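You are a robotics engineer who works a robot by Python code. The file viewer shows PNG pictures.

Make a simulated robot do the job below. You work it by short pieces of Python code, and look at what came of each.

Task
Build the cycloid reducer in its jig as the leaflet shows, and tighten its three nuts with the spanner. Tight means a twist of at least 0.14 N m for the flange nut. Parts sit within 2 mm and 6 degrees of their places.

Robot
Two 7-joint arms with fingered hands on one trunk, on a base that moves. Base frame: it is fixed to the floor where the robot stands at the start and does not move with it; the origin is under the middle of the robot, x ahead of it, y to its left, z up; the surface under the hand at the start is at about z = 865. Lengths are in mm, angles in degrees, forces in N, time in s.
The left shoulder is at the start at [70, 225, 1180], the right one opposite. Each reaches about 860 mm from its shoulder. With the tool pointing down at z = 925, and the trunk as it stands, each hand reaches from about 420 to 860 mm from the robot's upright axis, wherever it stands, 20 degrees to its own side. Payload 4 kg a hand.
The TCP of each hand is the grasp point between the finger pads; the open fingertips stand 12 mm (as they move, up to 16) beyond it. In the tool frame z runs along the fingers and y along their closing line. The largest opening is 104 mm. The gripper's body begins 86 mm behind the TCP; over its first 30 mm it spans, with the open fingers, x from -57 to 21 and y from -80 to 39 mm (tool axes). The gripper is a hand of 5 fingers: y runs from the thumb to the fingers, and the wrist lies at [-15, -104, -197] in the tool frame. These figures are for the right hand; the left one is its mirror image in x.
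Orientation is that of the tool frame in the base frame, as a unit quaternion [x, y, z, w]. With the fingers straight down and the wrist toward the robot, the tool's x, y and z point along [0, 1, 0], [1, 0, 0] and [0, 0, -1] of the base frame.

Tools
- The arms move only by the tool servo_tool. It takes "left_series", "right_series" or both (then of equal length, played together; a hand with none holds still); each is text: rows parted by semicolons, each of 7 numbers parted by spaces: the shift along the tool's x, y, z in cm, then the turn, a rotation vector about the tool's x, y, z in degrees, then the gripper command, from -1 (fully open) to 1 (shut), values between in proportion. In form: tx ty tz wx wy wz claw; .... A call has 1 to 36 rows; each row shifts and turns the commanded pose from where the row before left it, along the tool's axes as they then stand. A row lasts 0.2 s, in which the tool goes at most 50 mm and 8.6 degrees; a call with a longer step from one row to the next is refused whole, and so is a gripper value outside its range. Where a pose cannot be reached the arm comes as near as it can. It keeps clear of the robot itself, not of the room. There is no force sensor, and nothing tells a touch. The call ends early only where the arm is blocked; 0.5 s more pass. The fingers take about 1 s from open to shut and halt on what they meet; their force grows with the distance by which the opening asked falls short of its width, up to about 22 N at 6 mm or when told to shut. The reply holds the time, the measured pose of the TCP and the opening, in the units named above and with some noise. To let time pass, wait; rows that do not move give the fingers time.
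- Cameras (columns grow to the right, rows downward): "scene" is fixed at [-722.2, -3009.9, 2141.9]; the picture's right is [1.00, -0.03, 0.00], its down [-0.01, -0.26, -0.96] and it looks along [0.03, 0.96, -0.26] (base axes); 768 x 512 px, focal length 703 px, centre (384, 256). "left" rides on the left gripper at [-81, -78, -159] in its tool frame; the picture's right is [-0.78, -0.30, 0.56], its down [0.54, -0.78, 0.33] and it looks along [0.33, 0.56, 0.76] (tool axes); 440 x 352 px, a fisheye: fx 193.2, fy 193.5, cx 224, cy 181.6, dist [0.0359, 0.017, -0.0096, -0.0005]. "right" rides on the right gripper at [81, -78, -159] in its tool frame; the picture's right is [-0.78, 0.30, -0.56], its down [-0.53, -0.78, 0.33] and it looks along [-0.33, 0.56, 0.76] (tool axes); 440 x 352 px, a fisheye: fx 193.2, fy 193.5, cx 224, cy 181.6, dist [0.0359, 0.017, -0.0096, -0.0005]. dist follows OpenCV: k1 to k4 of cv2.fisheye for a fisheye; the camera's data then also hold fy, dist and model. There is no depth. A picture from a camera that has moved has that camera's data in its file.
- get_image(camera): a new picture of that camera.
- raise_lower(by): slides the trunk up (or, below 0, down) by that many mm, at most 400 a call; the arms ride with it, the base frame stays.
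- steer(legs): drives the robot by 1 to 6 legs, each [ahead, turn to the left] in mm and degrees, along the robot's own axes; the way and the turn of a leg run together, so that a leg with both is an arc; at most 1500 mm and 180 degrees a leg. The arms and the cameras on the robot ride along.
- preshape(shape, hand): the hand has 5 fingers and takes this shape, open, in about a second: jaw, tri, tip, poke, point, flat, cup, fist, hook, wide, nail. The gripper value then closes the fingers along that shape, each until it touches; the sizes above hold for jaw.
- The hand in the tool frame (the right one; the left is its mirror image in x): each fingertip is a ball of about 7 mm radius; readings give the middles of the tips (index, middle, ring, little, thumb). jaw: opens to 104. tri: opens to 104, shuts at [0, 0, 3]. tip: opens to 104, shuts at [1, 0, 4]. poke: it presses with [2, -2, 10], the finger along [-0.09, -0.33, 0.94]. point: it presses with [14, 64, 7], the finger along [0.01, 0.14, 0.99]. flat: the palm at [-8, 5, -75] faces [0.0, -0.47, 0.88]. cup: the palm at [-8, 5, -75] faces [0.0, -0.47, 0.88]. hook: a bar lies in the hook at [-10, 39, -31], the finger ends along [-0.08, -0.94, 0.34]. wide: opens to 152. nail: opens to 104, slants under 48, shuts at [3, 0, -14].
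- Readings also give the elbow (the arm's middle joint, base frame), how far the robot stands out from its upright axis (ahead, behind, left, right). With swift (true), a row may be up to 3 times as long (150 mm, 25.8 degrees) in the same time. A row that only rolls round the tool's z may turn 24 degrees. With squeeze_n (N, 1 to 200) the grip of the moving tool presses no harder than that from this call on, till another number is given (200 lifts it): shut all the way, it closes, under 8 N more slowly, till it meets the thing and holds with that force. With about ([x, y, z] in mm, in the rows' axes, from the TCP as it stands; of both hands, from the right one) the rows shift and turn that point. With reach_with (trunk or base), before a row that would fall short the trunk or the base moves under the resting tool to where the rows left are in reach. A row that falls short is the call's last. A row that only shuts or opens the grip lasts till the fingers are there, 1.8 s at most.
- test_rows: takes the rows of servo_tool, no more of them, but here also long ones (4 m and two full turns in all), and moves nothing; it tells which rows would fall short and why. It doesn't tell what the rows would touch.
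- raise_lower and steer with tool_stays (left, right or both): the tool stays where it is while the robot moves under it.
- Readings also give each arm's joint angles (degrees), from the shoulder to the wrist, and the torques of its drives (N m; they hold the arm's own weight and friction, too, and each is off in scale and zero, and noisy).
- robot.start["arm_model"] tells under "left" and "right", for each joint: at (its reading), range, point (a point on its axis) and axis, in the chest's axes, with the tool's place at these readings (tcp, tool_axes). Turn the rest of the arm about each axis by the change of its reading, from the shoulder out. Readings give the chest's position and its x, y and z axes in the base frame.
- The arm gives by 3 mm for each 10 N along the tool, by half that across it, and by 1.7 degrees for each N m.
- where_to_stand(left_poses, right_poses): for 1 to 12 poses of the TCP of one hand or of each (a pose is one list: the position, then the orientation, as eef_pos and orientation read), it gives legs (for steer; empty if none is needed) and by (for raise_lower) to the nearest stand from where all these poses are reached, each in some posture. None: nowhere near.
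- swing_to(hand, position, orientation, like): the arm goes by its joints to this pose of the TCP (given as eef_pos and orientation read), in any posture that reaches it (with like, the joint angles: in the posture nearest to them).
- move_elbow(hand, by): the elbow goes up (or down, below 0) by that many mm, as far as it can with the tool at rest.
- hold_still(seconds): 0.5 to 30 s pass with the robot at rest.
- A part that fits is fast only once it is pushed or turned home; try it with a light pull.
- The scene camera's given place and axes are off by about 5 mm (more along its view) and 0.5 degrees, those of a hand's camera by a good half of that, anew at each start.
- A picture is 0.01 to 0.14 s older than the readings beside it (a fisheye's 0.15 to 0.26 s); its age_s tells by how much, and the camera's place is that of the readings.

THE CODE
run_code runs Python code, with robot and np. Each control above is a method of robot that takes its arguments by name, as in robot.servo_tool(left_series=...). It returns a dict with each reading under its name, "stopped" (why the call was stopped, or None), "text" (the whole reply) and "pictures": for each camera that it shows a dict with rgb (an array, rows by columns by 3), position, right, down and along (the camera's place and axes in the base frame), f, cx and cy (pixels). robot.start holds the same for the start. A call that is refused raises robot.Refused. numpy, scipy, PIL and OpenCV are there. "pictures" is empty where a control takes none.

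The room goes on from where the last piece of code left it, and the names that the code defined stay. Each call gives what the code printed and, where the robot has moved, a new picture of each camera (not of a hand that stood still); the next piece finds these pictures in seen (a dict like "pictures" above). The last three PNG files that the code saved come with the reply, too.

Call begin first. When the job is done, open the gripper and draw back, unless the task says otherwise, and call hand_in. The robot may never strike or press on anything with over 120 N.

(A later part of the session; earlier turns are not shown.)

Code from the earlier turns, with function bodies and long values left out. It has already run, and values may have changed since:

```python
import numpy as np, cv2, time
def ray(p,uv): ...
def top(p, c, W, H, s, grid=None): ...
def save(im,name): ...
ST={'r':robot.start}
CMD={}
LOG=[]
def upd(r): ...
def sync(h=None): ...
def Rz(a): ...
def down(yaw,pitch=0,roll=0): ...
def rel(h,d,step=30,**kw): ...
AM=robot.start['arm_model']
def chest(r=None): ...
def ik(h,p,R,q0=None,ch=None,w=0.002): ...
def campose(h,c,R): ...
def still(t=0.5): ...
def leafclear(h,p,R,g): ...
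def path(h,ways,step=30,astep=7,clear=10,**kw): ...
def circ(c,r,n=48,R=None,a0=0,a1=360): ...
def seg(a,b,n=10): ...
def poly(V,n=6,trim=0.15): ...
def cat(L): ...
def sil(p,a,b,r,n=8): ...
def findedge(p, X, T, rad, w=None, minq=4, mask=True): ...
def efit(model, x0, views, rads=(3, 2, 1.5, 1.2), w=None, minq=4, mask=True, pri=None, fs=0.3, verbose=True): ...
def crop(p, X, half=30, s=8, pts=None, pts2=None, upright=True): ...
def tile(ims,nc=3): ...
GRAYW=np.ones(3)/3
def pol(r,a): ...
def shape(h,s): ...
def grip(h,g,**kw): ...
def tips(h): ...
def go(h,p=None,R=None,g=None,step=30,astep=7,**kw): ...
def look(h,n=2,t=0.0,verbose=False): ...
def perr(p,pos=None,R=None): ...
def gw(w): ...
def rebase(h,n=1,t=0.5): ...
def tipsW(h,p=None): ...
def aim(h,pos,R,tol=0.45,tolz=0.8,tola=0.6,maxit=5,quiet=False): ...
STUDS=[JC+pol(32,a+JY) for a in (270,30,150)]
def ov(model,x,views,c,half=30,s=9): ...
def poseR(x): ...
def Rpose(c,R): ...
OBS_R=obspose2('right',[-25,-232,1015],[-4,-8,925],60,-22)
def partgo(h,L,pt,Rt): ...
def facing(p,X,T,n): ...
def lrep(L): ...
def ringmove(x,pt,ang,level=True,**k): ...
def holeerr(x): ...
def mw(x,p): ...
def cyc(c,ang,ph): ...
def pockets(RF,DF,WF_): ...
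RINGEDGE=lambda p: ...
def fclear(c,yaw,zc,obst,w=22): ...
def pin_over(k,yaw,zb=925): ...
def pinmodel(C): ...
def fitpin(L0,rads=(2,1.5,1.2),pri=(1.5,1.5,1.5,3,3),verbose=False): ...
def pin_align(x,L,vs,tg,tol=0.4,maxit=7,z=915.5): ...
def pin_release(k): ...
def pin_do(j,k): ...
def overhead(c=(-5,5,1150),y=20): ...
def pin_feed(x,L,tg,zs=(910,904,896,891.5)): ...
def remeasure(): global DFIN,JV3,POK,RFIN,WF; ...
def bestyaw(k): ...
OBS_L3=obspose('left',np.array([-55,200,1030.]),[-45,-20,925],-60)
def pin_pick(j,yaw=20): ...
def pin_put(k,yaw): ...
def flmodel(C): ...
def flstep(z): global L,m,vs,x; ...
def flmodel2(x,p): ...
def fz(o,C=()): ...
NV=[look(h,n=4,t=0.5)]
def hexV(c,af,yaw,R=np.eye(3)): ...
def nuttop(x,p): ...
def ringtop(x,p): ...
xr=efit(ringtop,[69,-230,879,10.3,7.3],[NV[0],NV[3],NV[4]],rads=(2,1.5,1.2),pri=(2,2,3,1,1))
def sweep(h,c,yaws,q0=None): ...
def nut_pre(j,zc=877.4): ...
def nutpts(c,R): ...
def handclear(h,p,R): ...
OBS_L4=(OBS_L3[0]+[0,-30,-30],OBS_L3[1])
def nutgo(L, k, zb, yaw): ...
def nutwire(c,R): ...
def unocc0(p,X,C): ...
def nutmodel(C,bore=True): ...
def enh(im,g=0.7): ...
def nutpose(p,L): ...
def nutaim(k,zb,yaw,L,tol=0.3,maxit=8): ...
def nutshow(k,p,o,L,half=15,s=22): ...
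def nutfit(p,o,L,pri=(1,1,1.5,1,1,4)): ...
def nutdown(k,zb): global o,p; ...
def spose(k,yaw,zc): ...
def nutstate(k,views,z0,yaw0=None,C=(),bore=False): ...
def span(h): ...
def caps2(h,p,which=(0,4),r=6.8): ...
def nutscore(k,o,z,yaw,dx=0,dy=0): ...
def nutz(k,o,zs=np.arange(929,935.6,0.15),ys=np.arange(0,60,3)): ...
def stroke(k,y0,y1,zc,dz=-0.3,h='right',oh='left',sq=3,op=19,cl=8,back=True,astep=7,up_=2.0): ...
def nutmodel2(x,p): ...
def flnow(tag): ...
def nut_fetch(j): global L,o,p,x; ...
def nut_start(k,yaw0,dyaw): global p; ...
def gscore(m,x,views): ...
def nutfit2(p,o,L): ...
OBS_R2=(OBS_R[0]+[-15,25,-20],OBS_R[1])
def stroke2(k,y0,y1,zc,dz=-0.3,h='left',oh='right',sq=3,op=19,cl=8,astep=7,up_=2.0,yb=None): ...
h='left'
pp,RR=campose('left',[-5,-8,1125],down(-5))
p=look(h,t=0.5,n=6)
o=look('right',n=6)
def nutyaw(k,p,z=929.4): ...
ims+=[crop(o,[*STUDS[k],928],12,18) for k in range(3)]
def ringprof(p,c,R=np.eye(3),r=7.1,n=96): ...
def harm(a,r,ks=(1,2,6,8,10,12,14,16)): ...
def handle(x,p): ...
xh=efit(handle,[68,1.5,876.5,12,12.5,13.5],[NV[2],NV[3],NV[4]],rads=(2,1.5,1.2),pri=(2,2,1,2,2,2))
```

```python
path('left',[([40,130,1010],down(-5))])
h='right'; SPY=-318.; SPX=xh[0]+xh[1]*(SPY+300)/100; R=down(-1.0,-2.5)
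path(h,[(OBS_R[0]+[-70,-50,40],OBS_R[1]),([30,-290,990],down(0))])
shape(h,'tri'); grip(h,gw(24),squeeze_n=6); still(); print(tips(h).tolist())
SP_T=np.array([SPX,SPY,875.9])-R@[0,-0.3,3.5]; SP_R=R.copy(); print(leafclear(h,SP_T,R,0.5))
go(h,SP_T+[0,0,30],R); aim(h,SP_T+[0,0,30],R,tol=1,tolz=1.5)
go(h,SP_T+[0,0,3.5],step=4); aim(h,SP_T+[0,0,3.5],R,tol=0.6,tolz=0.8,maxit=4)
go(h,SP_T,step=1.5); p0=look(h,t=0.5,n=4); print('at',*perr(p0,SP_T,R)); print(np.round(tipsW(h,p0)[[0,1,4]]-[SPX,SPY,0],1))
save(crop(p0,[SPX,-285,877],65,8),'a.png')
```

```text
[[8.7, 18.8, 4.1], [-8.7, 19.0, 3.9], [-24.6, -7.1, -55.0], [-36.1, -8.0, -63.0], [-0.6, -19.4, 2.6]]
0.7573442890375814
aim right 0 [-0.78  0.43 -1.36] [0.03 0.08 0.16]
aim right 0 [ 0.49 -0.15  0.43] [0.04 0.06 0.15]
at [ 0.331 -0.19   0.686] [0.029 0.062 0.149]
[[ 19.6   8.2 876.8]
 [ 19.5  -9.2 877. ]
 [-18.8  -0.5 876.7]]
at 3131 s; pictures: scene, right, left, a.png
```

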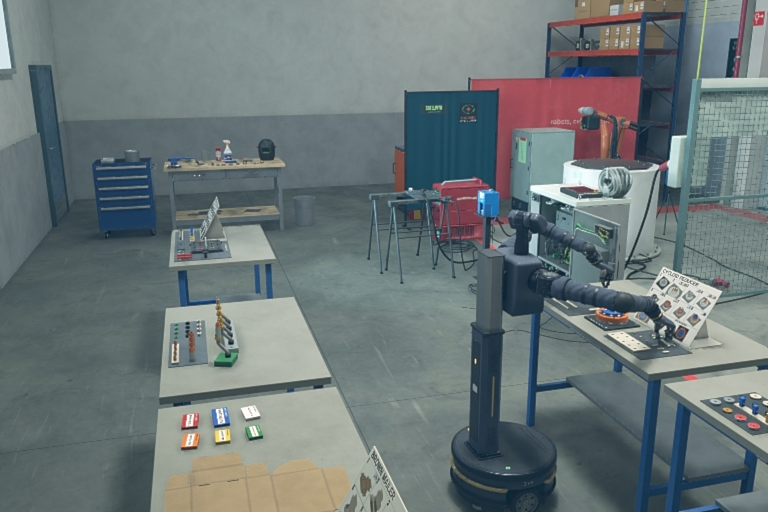

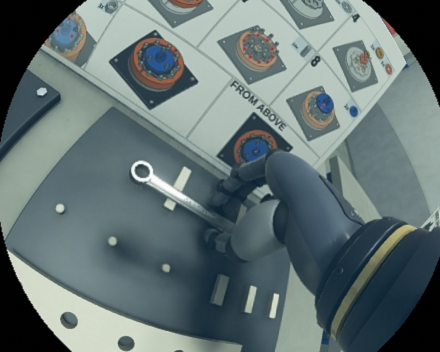

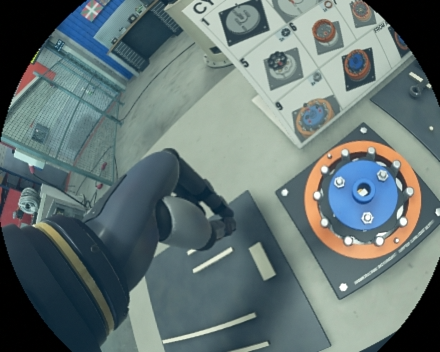

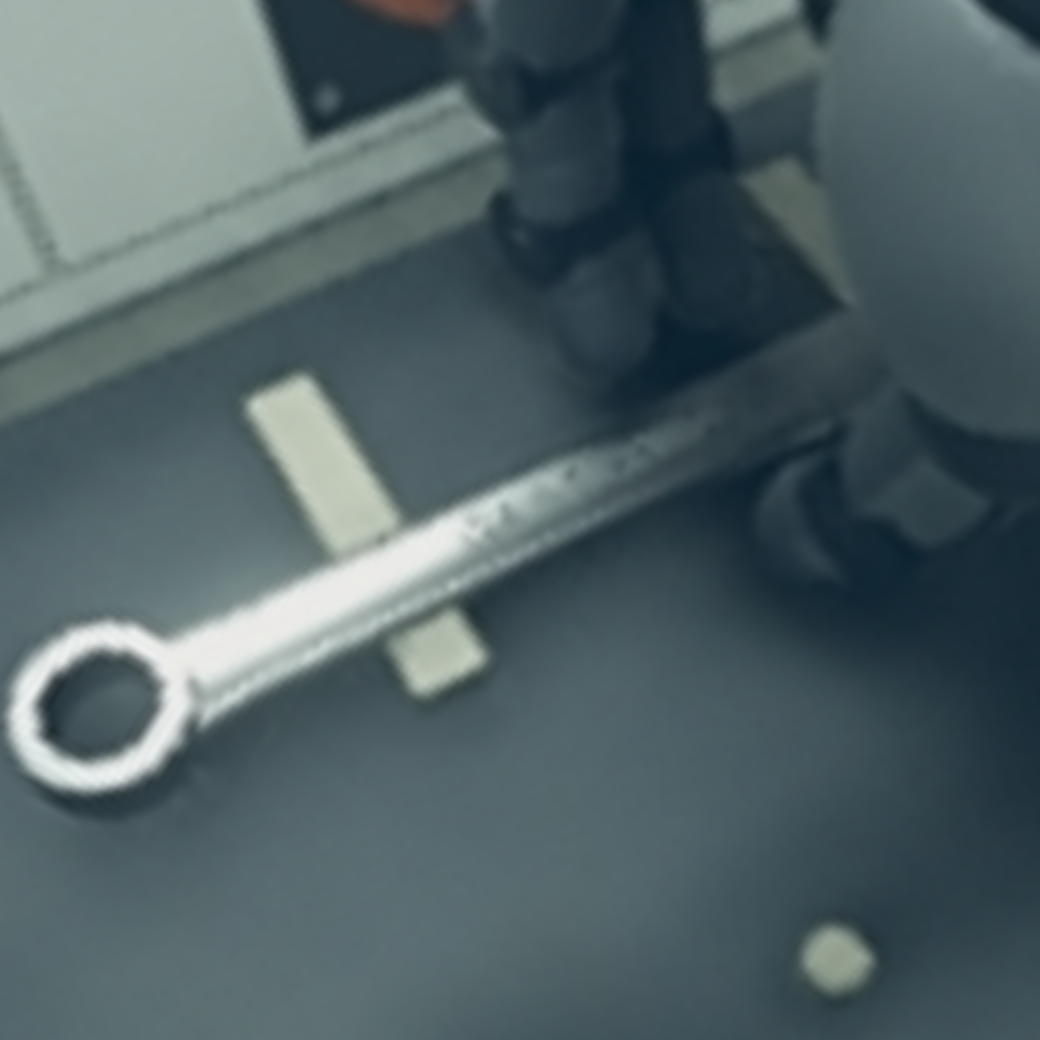

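```python
CMD[h]=p0['tool']; rel(h,[-0.3,0,-1.4],step=1.4); p0=look(h,t=0.5,n=2); print(np.round(tipsW(h,p0)[[0,1,4]]-[SPX,SPY,0],1))
grip(h,1,squeeze_n=6); still(); p1=look(h,n=4); print(tips(h)[[0,1,4]].tolist())
def spmod(x,p):
    # x: ring top centre (3), tilt (2), yaw of the direction ring -> handle
    R=poseR(x); t=np.array(x[:3]); W=lambda a:np.asarray(a,float)@R.T+t
    L_=[circ(t,10.1,32,R,a0=45,a1=315),circ(t,7.17,24,R)]; Wt=[np.zeros((32,3)),np.zeros((24,3))]
    v=R.T@(p['position']-t); ys=[14,30,45,62]; ws=[11.6,10.7,10.5,10.6]
    for sg in (1,-1):
        zz=-3.4 if v[1]*sg<0 else -6.3
        for i in range(3):
            L_.append(seg(W([ys[i],sg*ws[i]/2,zz]),W([ys[i+1],sg*ws[i+1]/2,zz]),5)); Wt.append(np.zeros((5,3)))
    return (*cat(L_),np.vstack(Wt))
x1=efit(spmod,[*xr[:3],0,0,269],[p1],rads=(3,2,1.2),mask=False,pri=(2,2,.2,.2,.2,3))
rel(h,[0,0,6],step=2); p2=look(h,n=4,t=0.5); print(tips(h)[[0,1,4]].tolist())
a,R_=p1['tool']; LS=(R_.T@(x1[:3]-a),R_.T@poseR(x1)); print(np.round(LS[0],2))
a,R_=p2['tool']; x2=efit(spmod,Rpose(a+R_@LS[0],R_@LS[1]),[p2],rads=(3,2,1.2),mask=False,pri=(2,2,3,3,3,3)); print(np.round(R_.T@(x2[:3]-a),2))
save(tile([crop(v,x_[:3]+[0,-25,0],45,7.3,spmod(x_,v)[0]) for v,x_ in ((p1,x1),(p2,x2))],2),'a.png')
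```

```text
[[ 18.9   8.4 875.6]
 [ 18.8  -9.  875.8]
 [-19.5  -0.3 875.5]]
[[8.1, 11.7, 4.4], [-8.8, 12.6, 4.3], [-0.8, -12.7, 3.0]]
fit [  70.03 -230.24  880.61    0.01   -0.02  268.5 ] sd [0.13 0.08 0.2  0.2  0.2  0.21] n 79 med 0.26 in 0.78
[[8.1, 11.7, 4.4], [-8.8, 12.6, 4.3], [-0.8, -12.7, 3.0]]
[87.78  0.96 -1.81]
fit [  71.1  -229.67  884.15    1.24   -1.25  -90.67] sd [0.68 0.11 1.26 1.43 1.31 0.83] n 85 med 0.19 in 0.80
[87.91  2.17  0.9 ]
at 3136 s; pictures: scene, right, a.png
```

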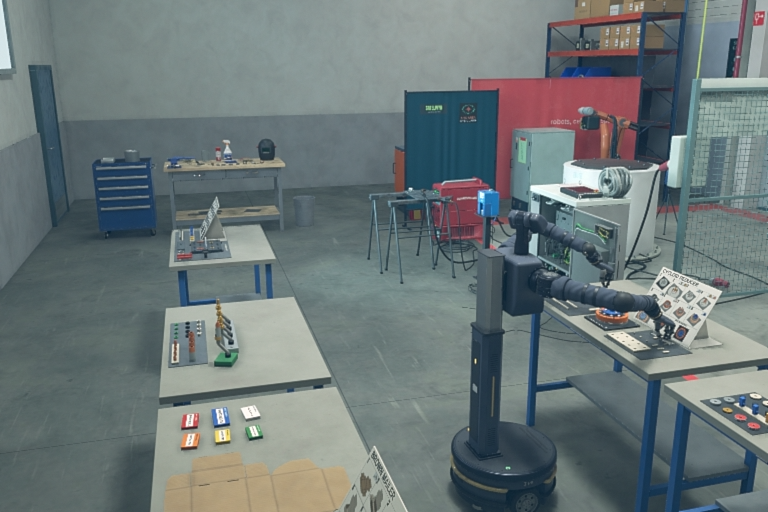

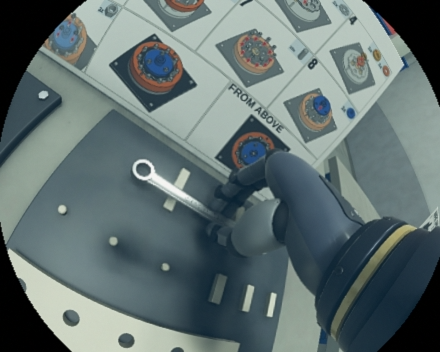

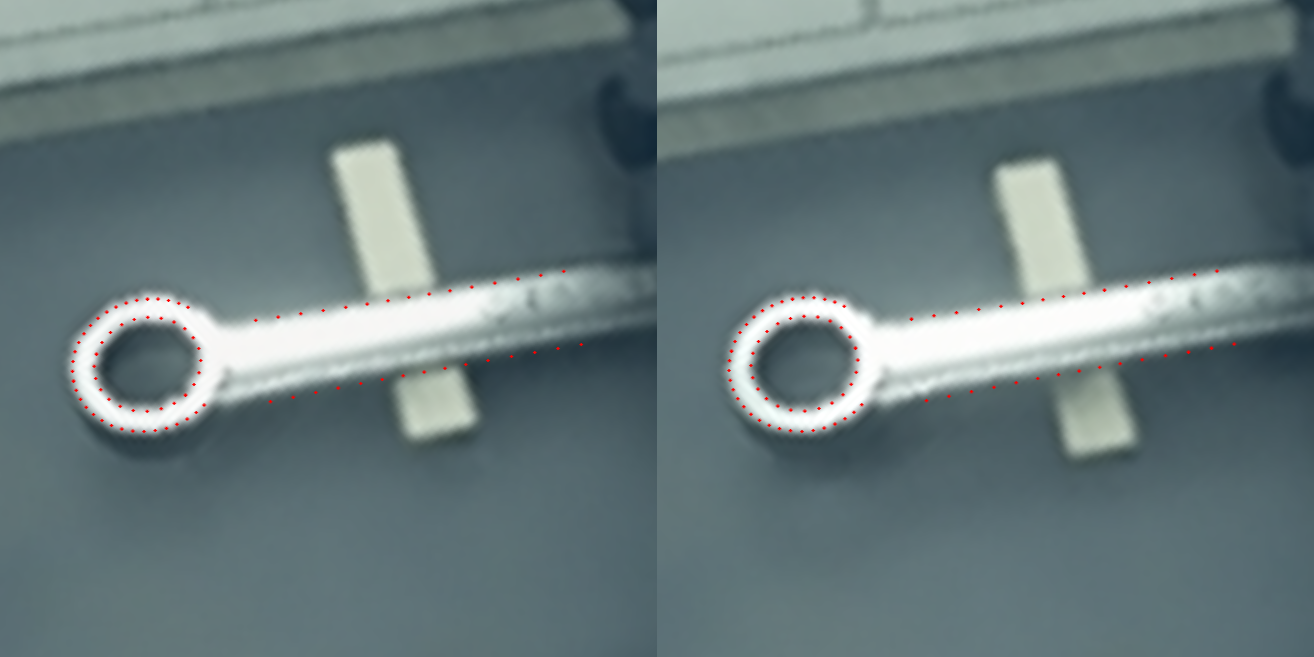

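```python
LS=(R_.T@(x2[:3]-a),R_.T@poseR(x2))
still(2); print(tips(h)[[0,1,4]].tolist())
rel(h,[0,0,12],step=3); go(h,CMD[h][0]+[-35,0,70],step=8)
path('left',[(OBS_L3[0]+[-20,30,50],OBS_L3[1]),(OBS_L3[0]+[0,0,10],OBS_L3[1]),(OBS_L4[0],OBS_L4[1],None,10)])
print(tips(h)[[0,1,4]].tolist())
pp,RR=partgo(h,LS,[*STUDS[2],962],Rz(267.5)); go(h,pp,RR,step=12,astep=2)
pp,RR=partgo(h,LS,[*STUDS[2],954],Rz(267.5)); go(h,pp,RR,step=4)
p=rebase(h,n=4); o=look('left',n=6,verbose=True); a,R_=p['tool']; x=Rpose(a+R_@LS[0],R_@LS[1]); print(np.round(x,2),tips(h)[[0,1,4]].tolist())
save(tile([crop(v,x[:3]+[0,-10,-8],33,10,spmod(x,v)[0]) for v in (p,o)]+[crop(v,x[:3]+[0,-10,-8],33,10) for v in (p,o)],2),'a.png')
```

```text
[[8.1, 11.7, 4.4], [-8.8, 12.6, 4.3], [-0.8, -12.7, 3.0]]
[[9.4, 12.0, 4.1], [-8.8, 12.6, 4.3], [-0.8, -12.7, 3.0]]
loc 1427 pts 50 edges 250 med 0.13 in 0.91 d [ 0.53 -0.46  1.18 -0.15 -0.12 -0.05] sd [0.16 0.09 0.14]
[-32.55   9.57 954.68  -0.05  -0.08 -92.71] [[8.4, 12.0, 4.5], [-8.8, 12.6, 4.3], [-0.8, -12.7, 3.0]]
at 3151 s; pictures: scene, right, left, a.png
```

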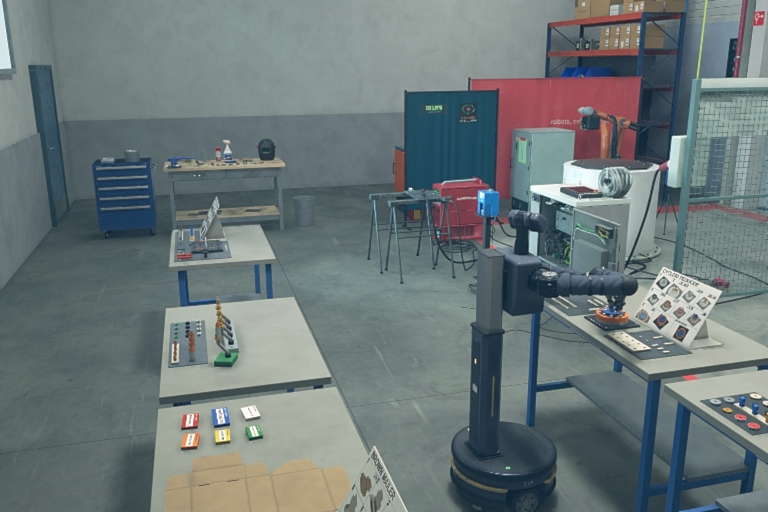

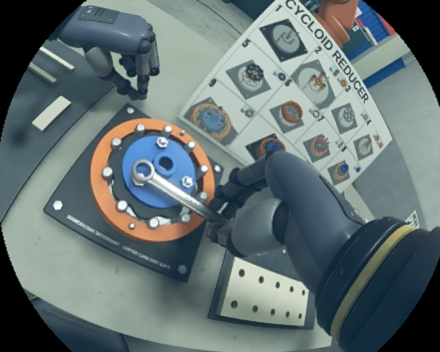

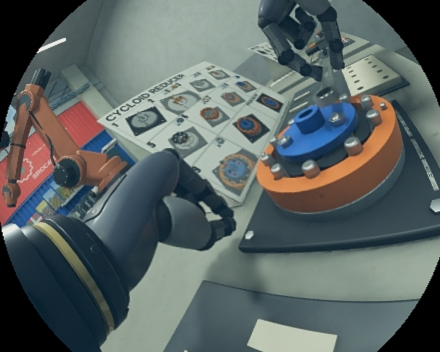

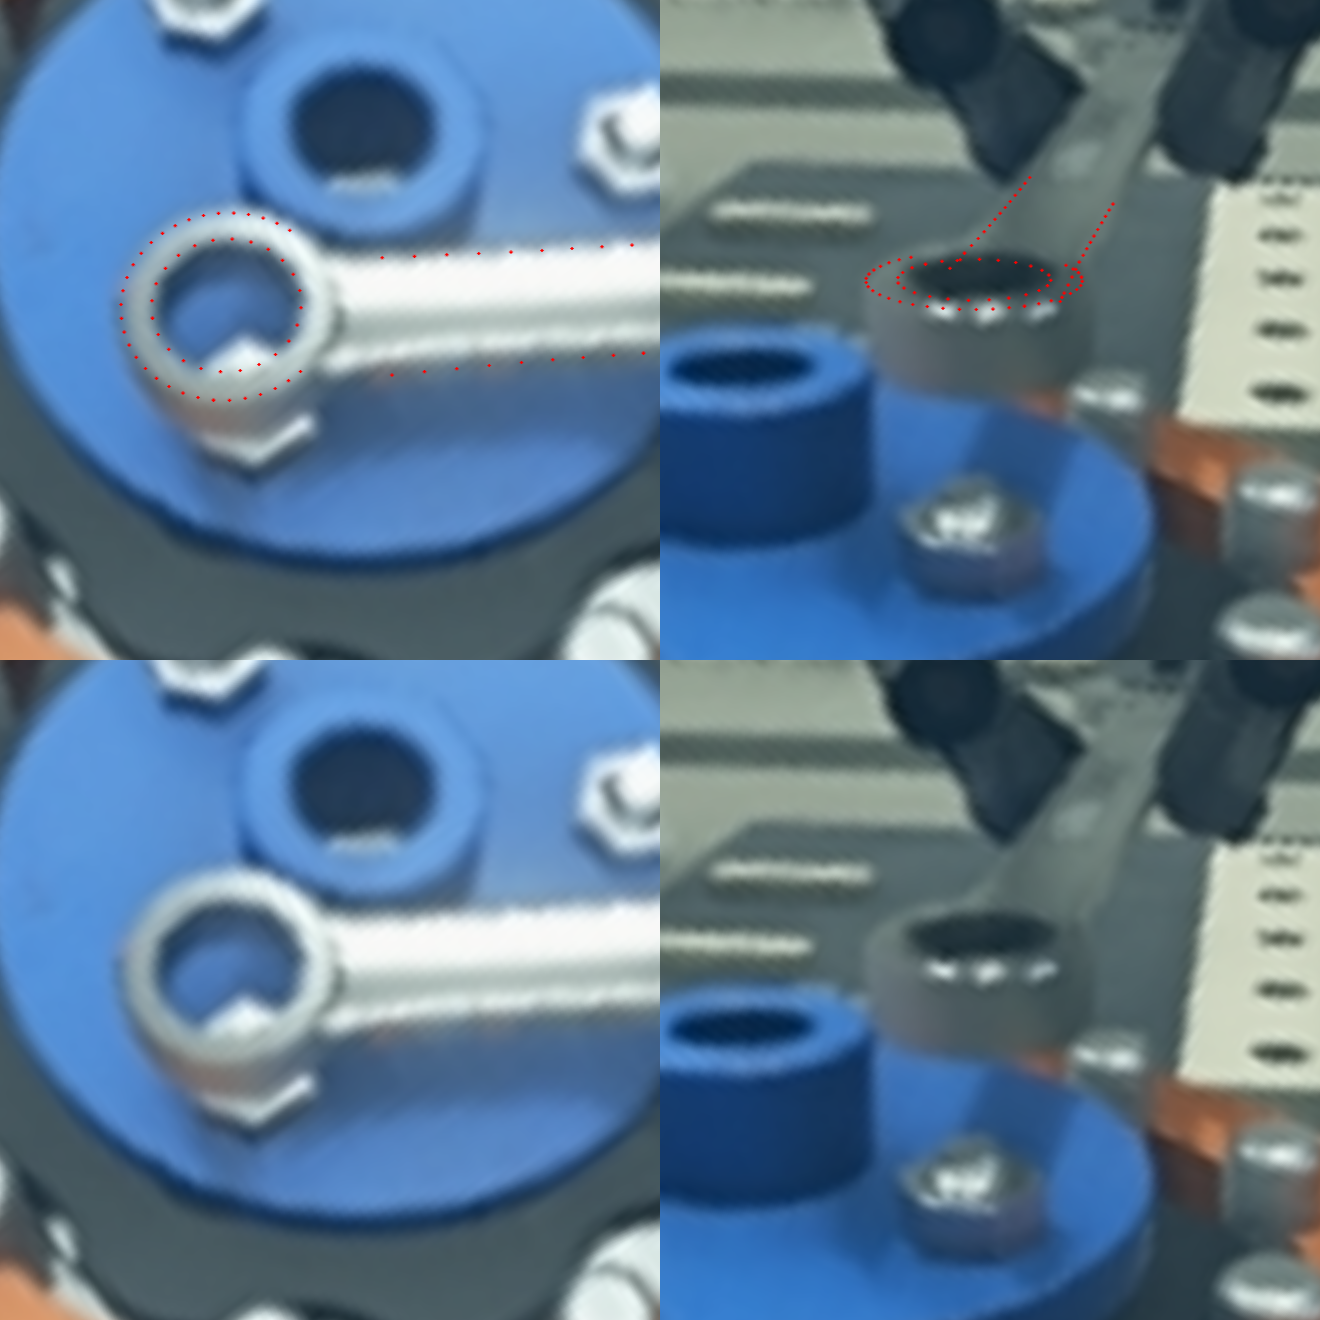

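```python
SPD=dict(ro=10.3,ri=7.2,H=8.8)
def spmod(x,p,d=None):
    d=d or SPD; R=poseR(x); t=np.array(x[:3]); n=R[:,2]; W=lambda a:np.asarray(a,float)@R.T+t
    v=R.T@(p['position']-t); el=np.degrees(np.arcsin(v[2]/np.linalg.norm(v))); vh=R@np.r_[v[:2]/np.linalg.norm(v[:2]),0]
    Xo,To=circ(t-0.3*n,d['ro'],32,R,a0=45,a1=315); Xi,Ti=circ(t,d['ri'],24,R); Xb,Tb=circ(t-(d['H']-0.3)*n,d['ro'],32,R,a0=45,a1=315)
    L_=[(Xo,To),(Xi,Ti),(Xb,Tb)]; U=[(Xo-t)@vh<2.0,np.ones(24,bool),((Xb-t)@vh>2.5)]
    L_.append(sil(p,t-1.5*n,t-(d['H']-1.5)*n,d['ro'],5)); U.append(np.full(10,el<45)&(((L_[-1][0]-t)@R)[:,0]<7))
    ys=[14,30,45,62]; ws=[11.8,11.0,10.8,10.9]
    for sg in (1,-1):
        zz=-3.2 if v[1]*sg<0 else -5.6
        for i in range(3):
            L_.append(seg(W([ys[i],sg*ws[i]/2,zz]),W([ys[i+1],sg*ws[i+1]/2,zz]),5)); U.append(np.full(5,el>40))
    return (*cat(L_),None,np.concatenate(U))
mm=lambda x,q:spmod(x[:6],q,dict(ro=x[6],ri=x[7],H=x[8]))
xx=efit(mm,np.r_[x+[0,-0.3,0.3,0,0,0],10.3,7.2,8.8],[p,o],rads=(2,1.5,1.2),mask=False,pri=(2,2,2,1.5,1.5,2,.5,.5,1))
SPD=dict(ro=xx[6],ri=xx[7],H=xx[8]); x=xx[:6]; LS=(R_.T@(x[:3]-a),R_.T@poseR(x)); print(np.round(LS[0],2))
save(tile(ov(spmod,x,[p,o],x[:3]+[0,-4,-4],22,15),2),'a.png')
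print(harm(*ringprof(p,x[:3],poseR(x))))
```

```text
fit [-32.99   9.22 954.96  -2.55   0.26 -93.61  10.63   7.2    8.75] sd [0.06 0.08 0.08 0.64 0.55 0.36 0.07 0.06 0.15] n 145 med 0.18 in 0.77
[87.53  1.75  0.61]
(7.12, {1: (0.273, 109.3), 2: (0.146, 9.7), 6: (0.073, -21.9), 8: (0.084, 11.7), 10: (0.044, 4.4), 12: (0.047, -6.5), 14: (0.038, 5.5), 16: (0.011, 3.5)})
at 3151 s; pictures: a.png
```

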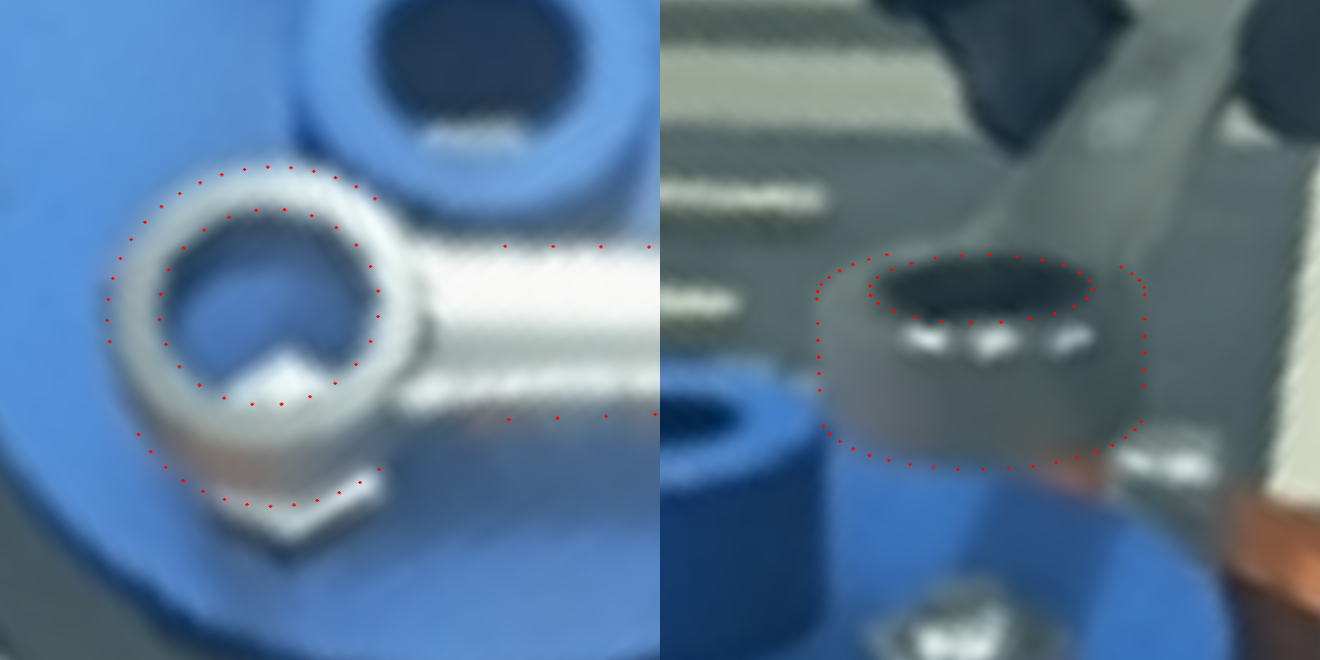

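```python
pp,RR=partgo(h,LS,[*STUDS[2],968],Rz(267.5)); go(h,pp,RR,step=5,astep=1.5)
pp,RR=partgo(h,LS,[-45,128,962],Rz(267.5)); go(h,pp+[0,0,4],RR,step=10); go(h,pp,step=3)
p=rebase(h,n=4); o=look('left',n=6); a,R_=p['tool']; x=Rpose(a+R_@LS[0],R_@LS[1]); print(np.round(x,2),tips(h)[[0,1,4]].tolist(),np.linalg.norm(o['position']-x[:3]))
save(tile([crop(o,x[:3]+[0,0,-3],16,21),enh(crop(o,x[:3]+[0,0,-3],16,21))],2),'a.png')
```

```text
[-44.91 128.03 961.57   0.17  -0.   -92.4 ] [[9.4, 11.7, 4.5], [-8.8, 12.6, 4.3], [-0.3, -13.5, 2.9]] 60.075479092239135
at 3156 s; pictures: scene, right, a.png
```

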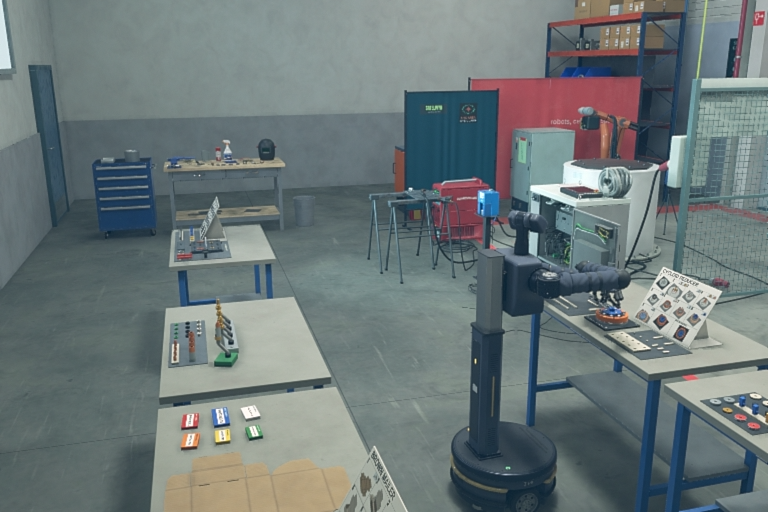

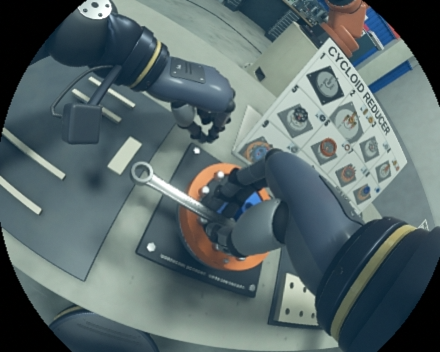

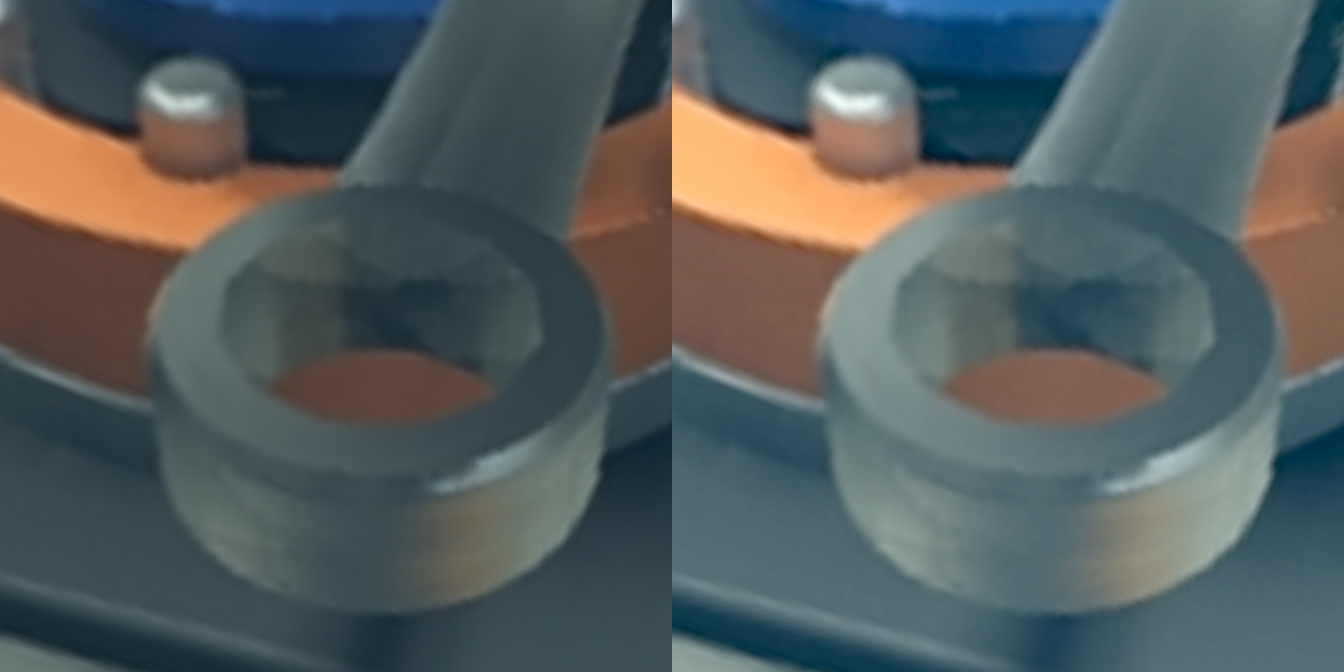

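```python
pp,RR=partgo(h,LS,[-30,0,975],Rz(267.5)); go(h,pp,RR,step=10,astep=2)
r=ST['r']; print({k:v for k,v in r.items() if not k.startswith(('left','right')) and k not in('text','pictures')})
cp,cR=chest(); BASE=np.array([-576.,-12,0]); print(cp,np.degrees(np.arctan2(cR[1,0],cR[0,0])))
def chturn(a,dz=0): return BASE+Rz(a)@(cp-BASE)+[0,0,dz],Rz(a)@cR
def margin(h,q): rg=np.array(AM[h]['range']); return round(float(np.min(np.minimum(q-rg[:,0],rg[:,1]-q))),0)
for a_ in (-20,-30):
    ch=chturn(a_); print('turn',a_); q=None
    for nm,c,y in [('pick',[68,-292,879],-1)]+[('S%d'%k,[*(np.array(STUDS[k])+pol(88,f)),931],f-90) for k,fs in ((0,(21,-10,-39,-70)),(1,(115,55,25)),(2,(163,133,103,70))) for f in fs]:
        q,e=ik('left',np.array(c,float),down(y),[75,25,-78,90,60,-65,20],ch); print(' ',nm,y,q,e,margin('left',q),'leaf %.0f'%leafclear('left',np.array(c,float),down(y),1))
    print('  obsR',ik('right',*OBS_R2,None,ch))
```

```text
{'stopped': None, 'time_s': 3159.2, 'trunk travel left (down, up)': [-675.0, 265.0], 'robot x, y, heading': [-39.2, 174.0, 17.2], 'stands out': [717.0, 270.0, 461.0, 477.0], 'chest position': [-39.1, 170.7, 1187.4], 'chest axes': [[0.9555, 0.295, -0.0002], [-0.295, 0.9555, 0.0004], [0.0003, -0.0003, 1.0]]}
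[-576.91   -15.184 1187.4  ] 3.1574909369869735
turn -20
  pick -1 [ 76.8 -13.8 -86.3  34.8  41.5 -69.7  73.4] 0.01 9.0 leaf 44
  S0 -69 [ 67.4  43.8 -64.6  81.5  85.5 -61.6 -21.6] 0.0 53.0 leaf 27
  S0 -100 [ 73.   29.  -65.7  57.6 101.  -76.  -61.4] 0.0 39.0 leaf 30
  S0 -129 [ 80.3  13.3 -74.7  33.4 110.9 -91.3 -93.1] 0.0 24.0 leaf 64
  S0 -160 [  83.9   -5.4  -78.7    7.9  106.6 -108.7 -126.1] 1.29 6.0 leaf 113
  S1 25 [  92.3   52.5 -104.1  119.2   50.4  -91.9  111.9] 0.0 23.0 leaf 148
  S1 -35 [ 66.   58.9 -68.3  98.6  64.8 -57.8  22.6] 0.0 45.0 leaf 89
  S1 -65 [ 66.1  47.7 -61.7  77.8  87.7 -62.3 -25.9] 0.0 53.0 leaf 29
  S2 73 [  91.7   31.  -102.8  114.2   82.1 -115.   172. ] 5.83 0.0 leaf 224
  S2 43 [ 104.5   40.5 -118.6  127.1   66.5  -99.   146.6] 0.01 16.0 leaf 207
  S2 13 [ 86.5  59.7 -98.6 129.4  44.9 -89.8 102.9] 0.0 15.0 leaf 181
  S2 -20 [ 66.2  66.3 -73.4 119.3  49.8 -66.4  54.7] 0.0 25.0 leaf 148
  obsR (array([ 73.3,   5. , -83.9,  37.6, -15.4,  46.4,  64.7]), 0.0)
turn -30
  pick -1 [ 76.6   5.8 -86.9  56.2  41.1 -77.2  82.8] 0.0 29.0 leaf 44
  S0 -69 [ 61.1  60.6 -60.4  91.2  87.3 -58.6 -18.3] 0.0 53.0 leaf 27
  S0 -100 [ 67.5  46.7 -61.8  71.1 102.1 -73.7 -56.4] 0.0 41.0 leaf 30
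  S0 -129 [ 76.9  34.6 -73.8  54.7 113.1 -86.8 -84.5] 0.0 28.0 leaf 64
  S0 -160 [  83.8   24.2  -88.7   46.6  121.5  -98.4 -109.5] 0.0 17.0 leaf 113
  S1 25 [  88.1   68.8 -100.2  127.2   47.9  -94.9  112.2] 0.0 17.0 leaf 148
  S1 -35 [ 59.9  76.1 -65.6 106.3  66.5 -53.   26.3] 0.0 38.0 leaf 89
  S1 -65 [ 57.7  64.6 -55.9  87.3  90.4 -59.  -23.3] 0.0 56.0 leaf 29
  S2 73 [  91.6   46.7 -102.8  121.4   82.1 -115.   172. ] 22.34 0.0 leaf 224
  S2 43 [ 104.1   55.9 -119.4  135.    63.8 -103.8  148.9] 0.01 9.0 leaf 207
  S2 13 [ 78.   75.9 -90.8 136.7  42.7 -91.6 102.9] 0.01 7.0 leaf 181
  S2 -20 [ 57.6  83.4 -67.9 126.2  49.9 -61.7  59. ] 0.0 18.0 leaf 148
  obsR (array([ 75.3, -19.5, -89.8,   7.3,  -9.2,  60. ,  60.4]), 14.85)
at 3159 s; pictures: scene, right
```

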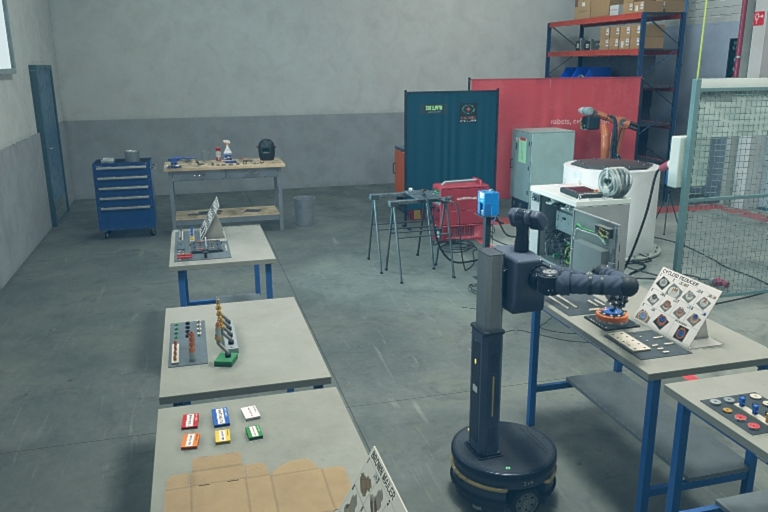

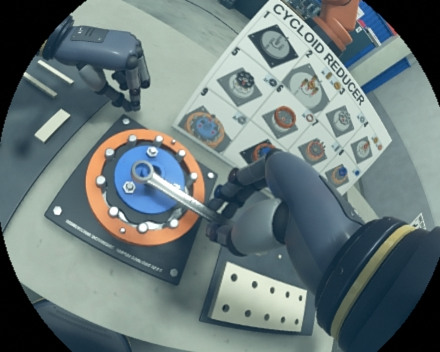

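```python
h='right'; a1,R1=p1['tool']; tgt=a1+[-0.8,0,0.3]
path(h,[(tgt+[-35,0,95],R1,None,12),(tgt+[0,0,25],R1,None,8)],astep=2); aim(h,tgt+[0,0,25],R1,tol=1,tolz=1.5,maxit=2)
go(h,tgt+[0,0,4],step=3); aim(h,tgt+[0,0,4],R1,tol=0.8,tolz=0.8,maxit=2); go(h,tgt,step=1.3); p=look(h,t=0.5); print(*perr(p),tips(h)[[0,1,4]].tolist())
grip(h,gw(24)); still(); print(tips(h)[[0,1,4]].tolist()); rel(h,[0,0,15],step=4); rel(h,[-20,0,45]); grip(h,1)
SV=[]
for c,yaw in (([62,-375,1075],-30),([62,-290,1075],-30)):
    pp,RR=campose(h,c,down(yaw)); go(h,pp,RR); SV.append(look(h,n=6,t=0.5))
save(np.vstack([top(SV[1],[68,-310,877],190,40,7,10),top(SV[0],[68,-375,878],63.4,45,21,5)[:,:1330]]),'a.png')
```

```text
aim right 1 [-0.4  -0.13 -0.46] [ 0.14 -0.1  -0.25]
aim right 2 [ 0.15 -0.2   0.13] [ 0.14 -0.1  -0.27]
[ 0.119 -0.134  0.395] [0.008 0.024 0.   ] [[7.7, 11.5, 3.6], [-8.9, 12.4, 3.8], [-1.4, -13.0, 3.4]]
[[8.9, 19.7, 4.2], [-9.1, 19.4, 3.9], [-0.8, -19.9, 3.4]]
at 3182 s; pictures: scene, right, a.png
```

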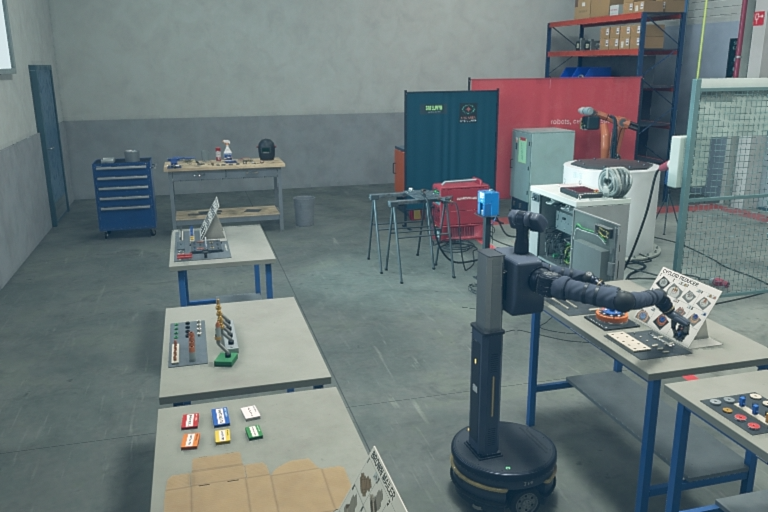

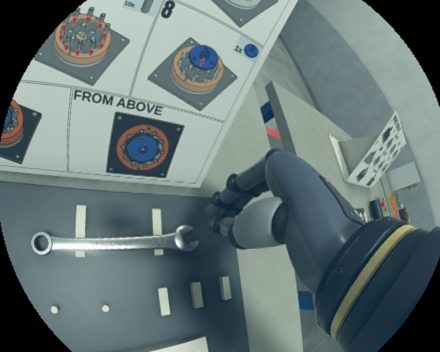

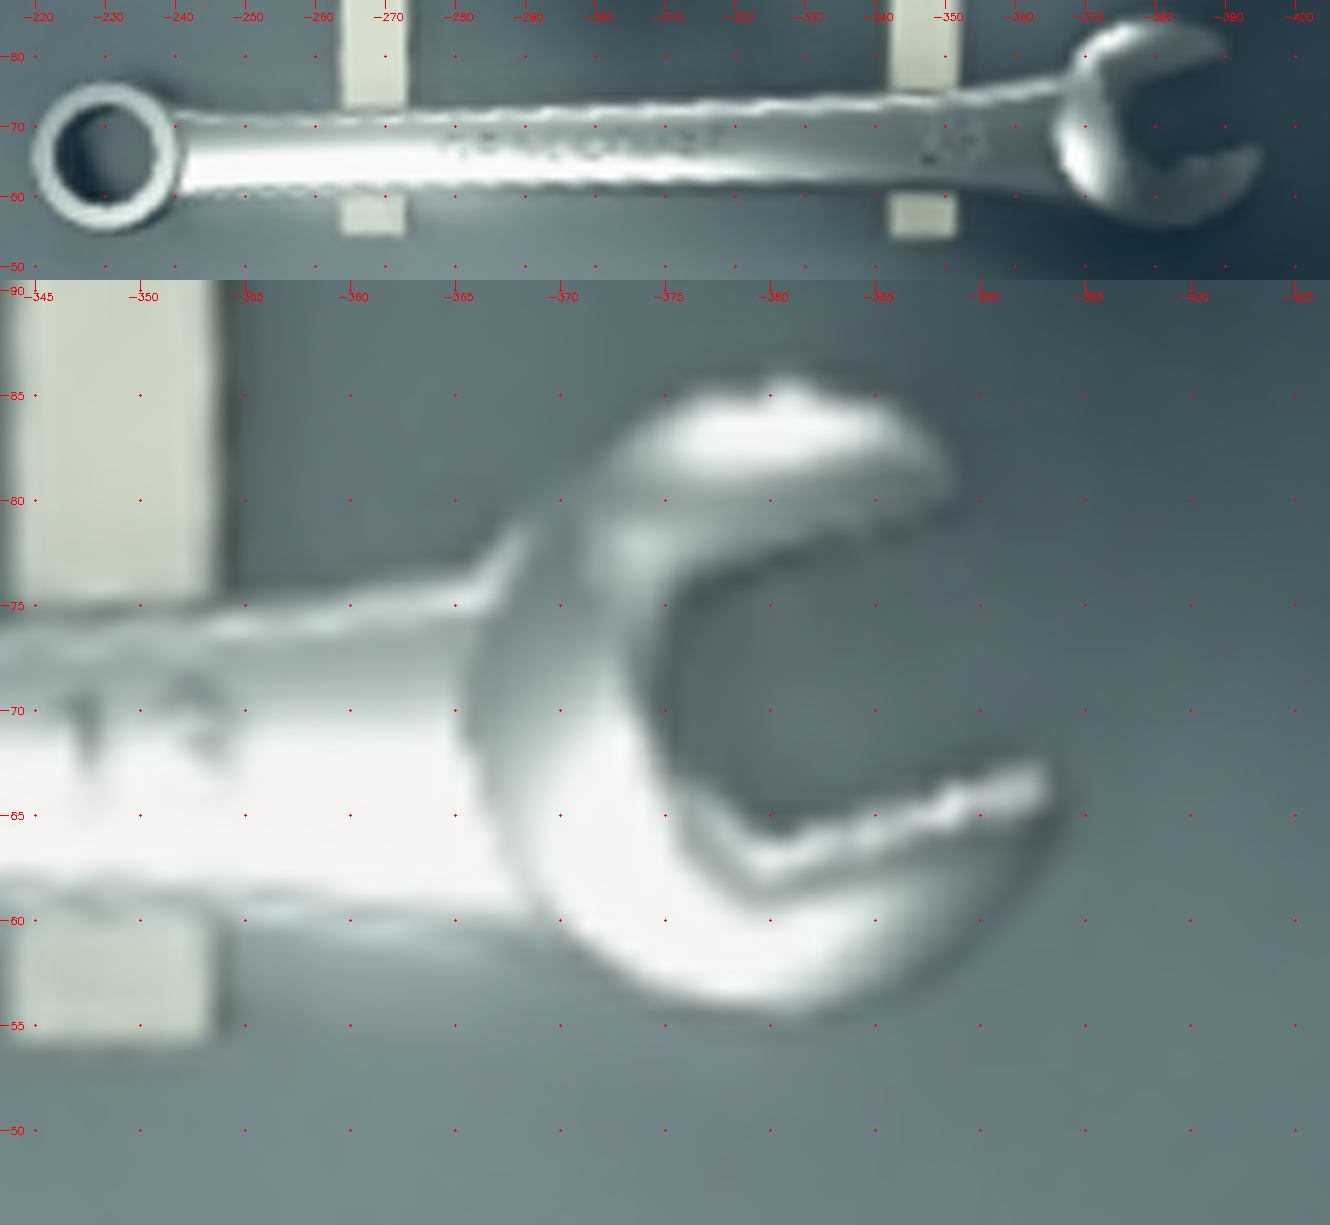

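```python
OE=dict(ro=14.7,w=13.5,H=6.0,th=5.6,ja=15.0)
def oemod(x,p,d=None,full=True):
    # x: centre of the head's top face, tilt, yaw of the direction head -> handle ; local +x along the handle
    d=d or OE; R=poseR(x); t=np.array(x[:3]); n=R[:,2]; W=lambda a:np.asarray(a,float)@R.T+t
    J=R@Rz(180+d['ja']); Wj=lambda a:np.asarray(a,float)@J.T+t
    v=R.T@(p['position']-t); el=np.degrees(np.arcsin(v[2]/np.linalg.norm(v)))
    tops=[circ(t,d['ro'],14,J,a0=38,a1=122),circ(t,d['ro'],16,J,a0=210,a1=322),
          seg(Wj([-1,d['w']/2,0]),Wj([11,d['w']/2,0]),8),seg(Wj([11,-d['w']/2,0]),Wj([-1,-d['w']/2,0]),8),
          seg(Wj([-d['th'],0.7,0]),Wj([-2.9,5.8,0]),3),seg(Wj([-2.9,-5.8,0]),Wj([-d['th'],-0.7,0]),3)]
    X,T=cat(tops); f=facing(p,X,T,n); side=np.sum(np.cross(T,n)*(p['position']-X),1)/np.linalg.norm(p['position']-X,axis=1)
    X=X-n*np.where(f,d['H']-0.6,0.6)[:,None]; L_=[(X,T)]; U=[np.ones(len(X),bool)]
    if el<40: U[0][30:]&=(~f[30:])|(abs((R.T@J)[:,0]@v)/np.linalg.norm(v)>0.6)
    ys=[18,30,45,62]; ws=[16.2,14.2,12.8,11.8]
    for sg in (1,-1):
        zz=-1.6 if v[1]*sg<0 else -4.4
        for i in range(3):
            L_.append(seg(W([ys[i],sg*ws[i]/2,zz]),W([ys[i+1],sg*ws[i+1]/2,zz]),5)); U.append(np.ones(5,bool))
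    return (*cat(L_),None,np.concatenate(U))
mm=lambda x,q:oemod(x[:6],q,dict(ro=x[6],w=x[7],H=6.0,th=x[8],ja=x[9]))
xo=efit(mm,[69.8,-380,878.8,0,0,91.3,14.7,13.5,5.6,15],SV,rads=(2,1.5,1.2),mask=False,pri=(1,1,1,.05,.05,1,.5,.5,1,2),minq=3)
xr2=efit(ringtop,[65.5,-231,880.6,10.3,7.2],SV[1:],rads=(2,1.5,1.2),pri=(2,2,.05,1,1)); print(np.degrees(np.arctan2(*(xr2[:2]-xo[:2])[::-1])),np.linalg.norm(xr2[:2]-xo[:2]))
save(tile(ov(mm,xo,SV,xo[:3]+[0,15,0],36,9),2),'a.png')
path('right',[([*CMD['right'][0][:2],990],None),([-100,-330,1030],down(10))])
path('left',[(OBS_L3[0]+[0,0,30],OBS_L3[1],None,12),([-20,180,1030],down(0))])
r=upd(robot.steer(legs=[[0,-22]])); print(r['text'][:300]); sync(); print(CMD['left'][0],CMD['right'][0],chest()[0],r['robot x, y, heading'])
```

```text
fit [  70.34 -380.65  878.97   -0.     -0.     92.82   14.66   13.34    7.41   16.65] sd [0.05 0.12 0.38 0.05 0.05 0.12 0.06 0.16 0.3  0.79] n 162 med 0.30 in 0.71
fit [  65.64 -231.18  880.6    10.14    7.15] sd [0.05 0.07 0.05 0.05 0.06] n 56 med 0.07 in 1.00
91.80140856330985 149.53641229005416
time_s: 3191.3
left_eef_pos: [541.7, 284.6, 1027.9]
left_orientation: [0.755, 0.655, -0.002, -0.003]
left_opening: 0.0
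left_shape: tip
left_fingertips: [[-1.6, 2.6, 3.7], [8.5, -4.2, -52.8], [24.8, -5.8, -61.1], [35.9, -6.5, -66.7], [0.2, -7.7, 2.7]]
left_joint angles: [118.8, 42.9, -118.0, 109.9, 7
[  14.193  -45.175 1027.9  ] [-252.44  -485.037 1029.   ] [-576.352  -15.014 1178.4  ] [-35.9, 171.9, -4.5]
at 3191 s; pictures: scene, right, left, a.png
```

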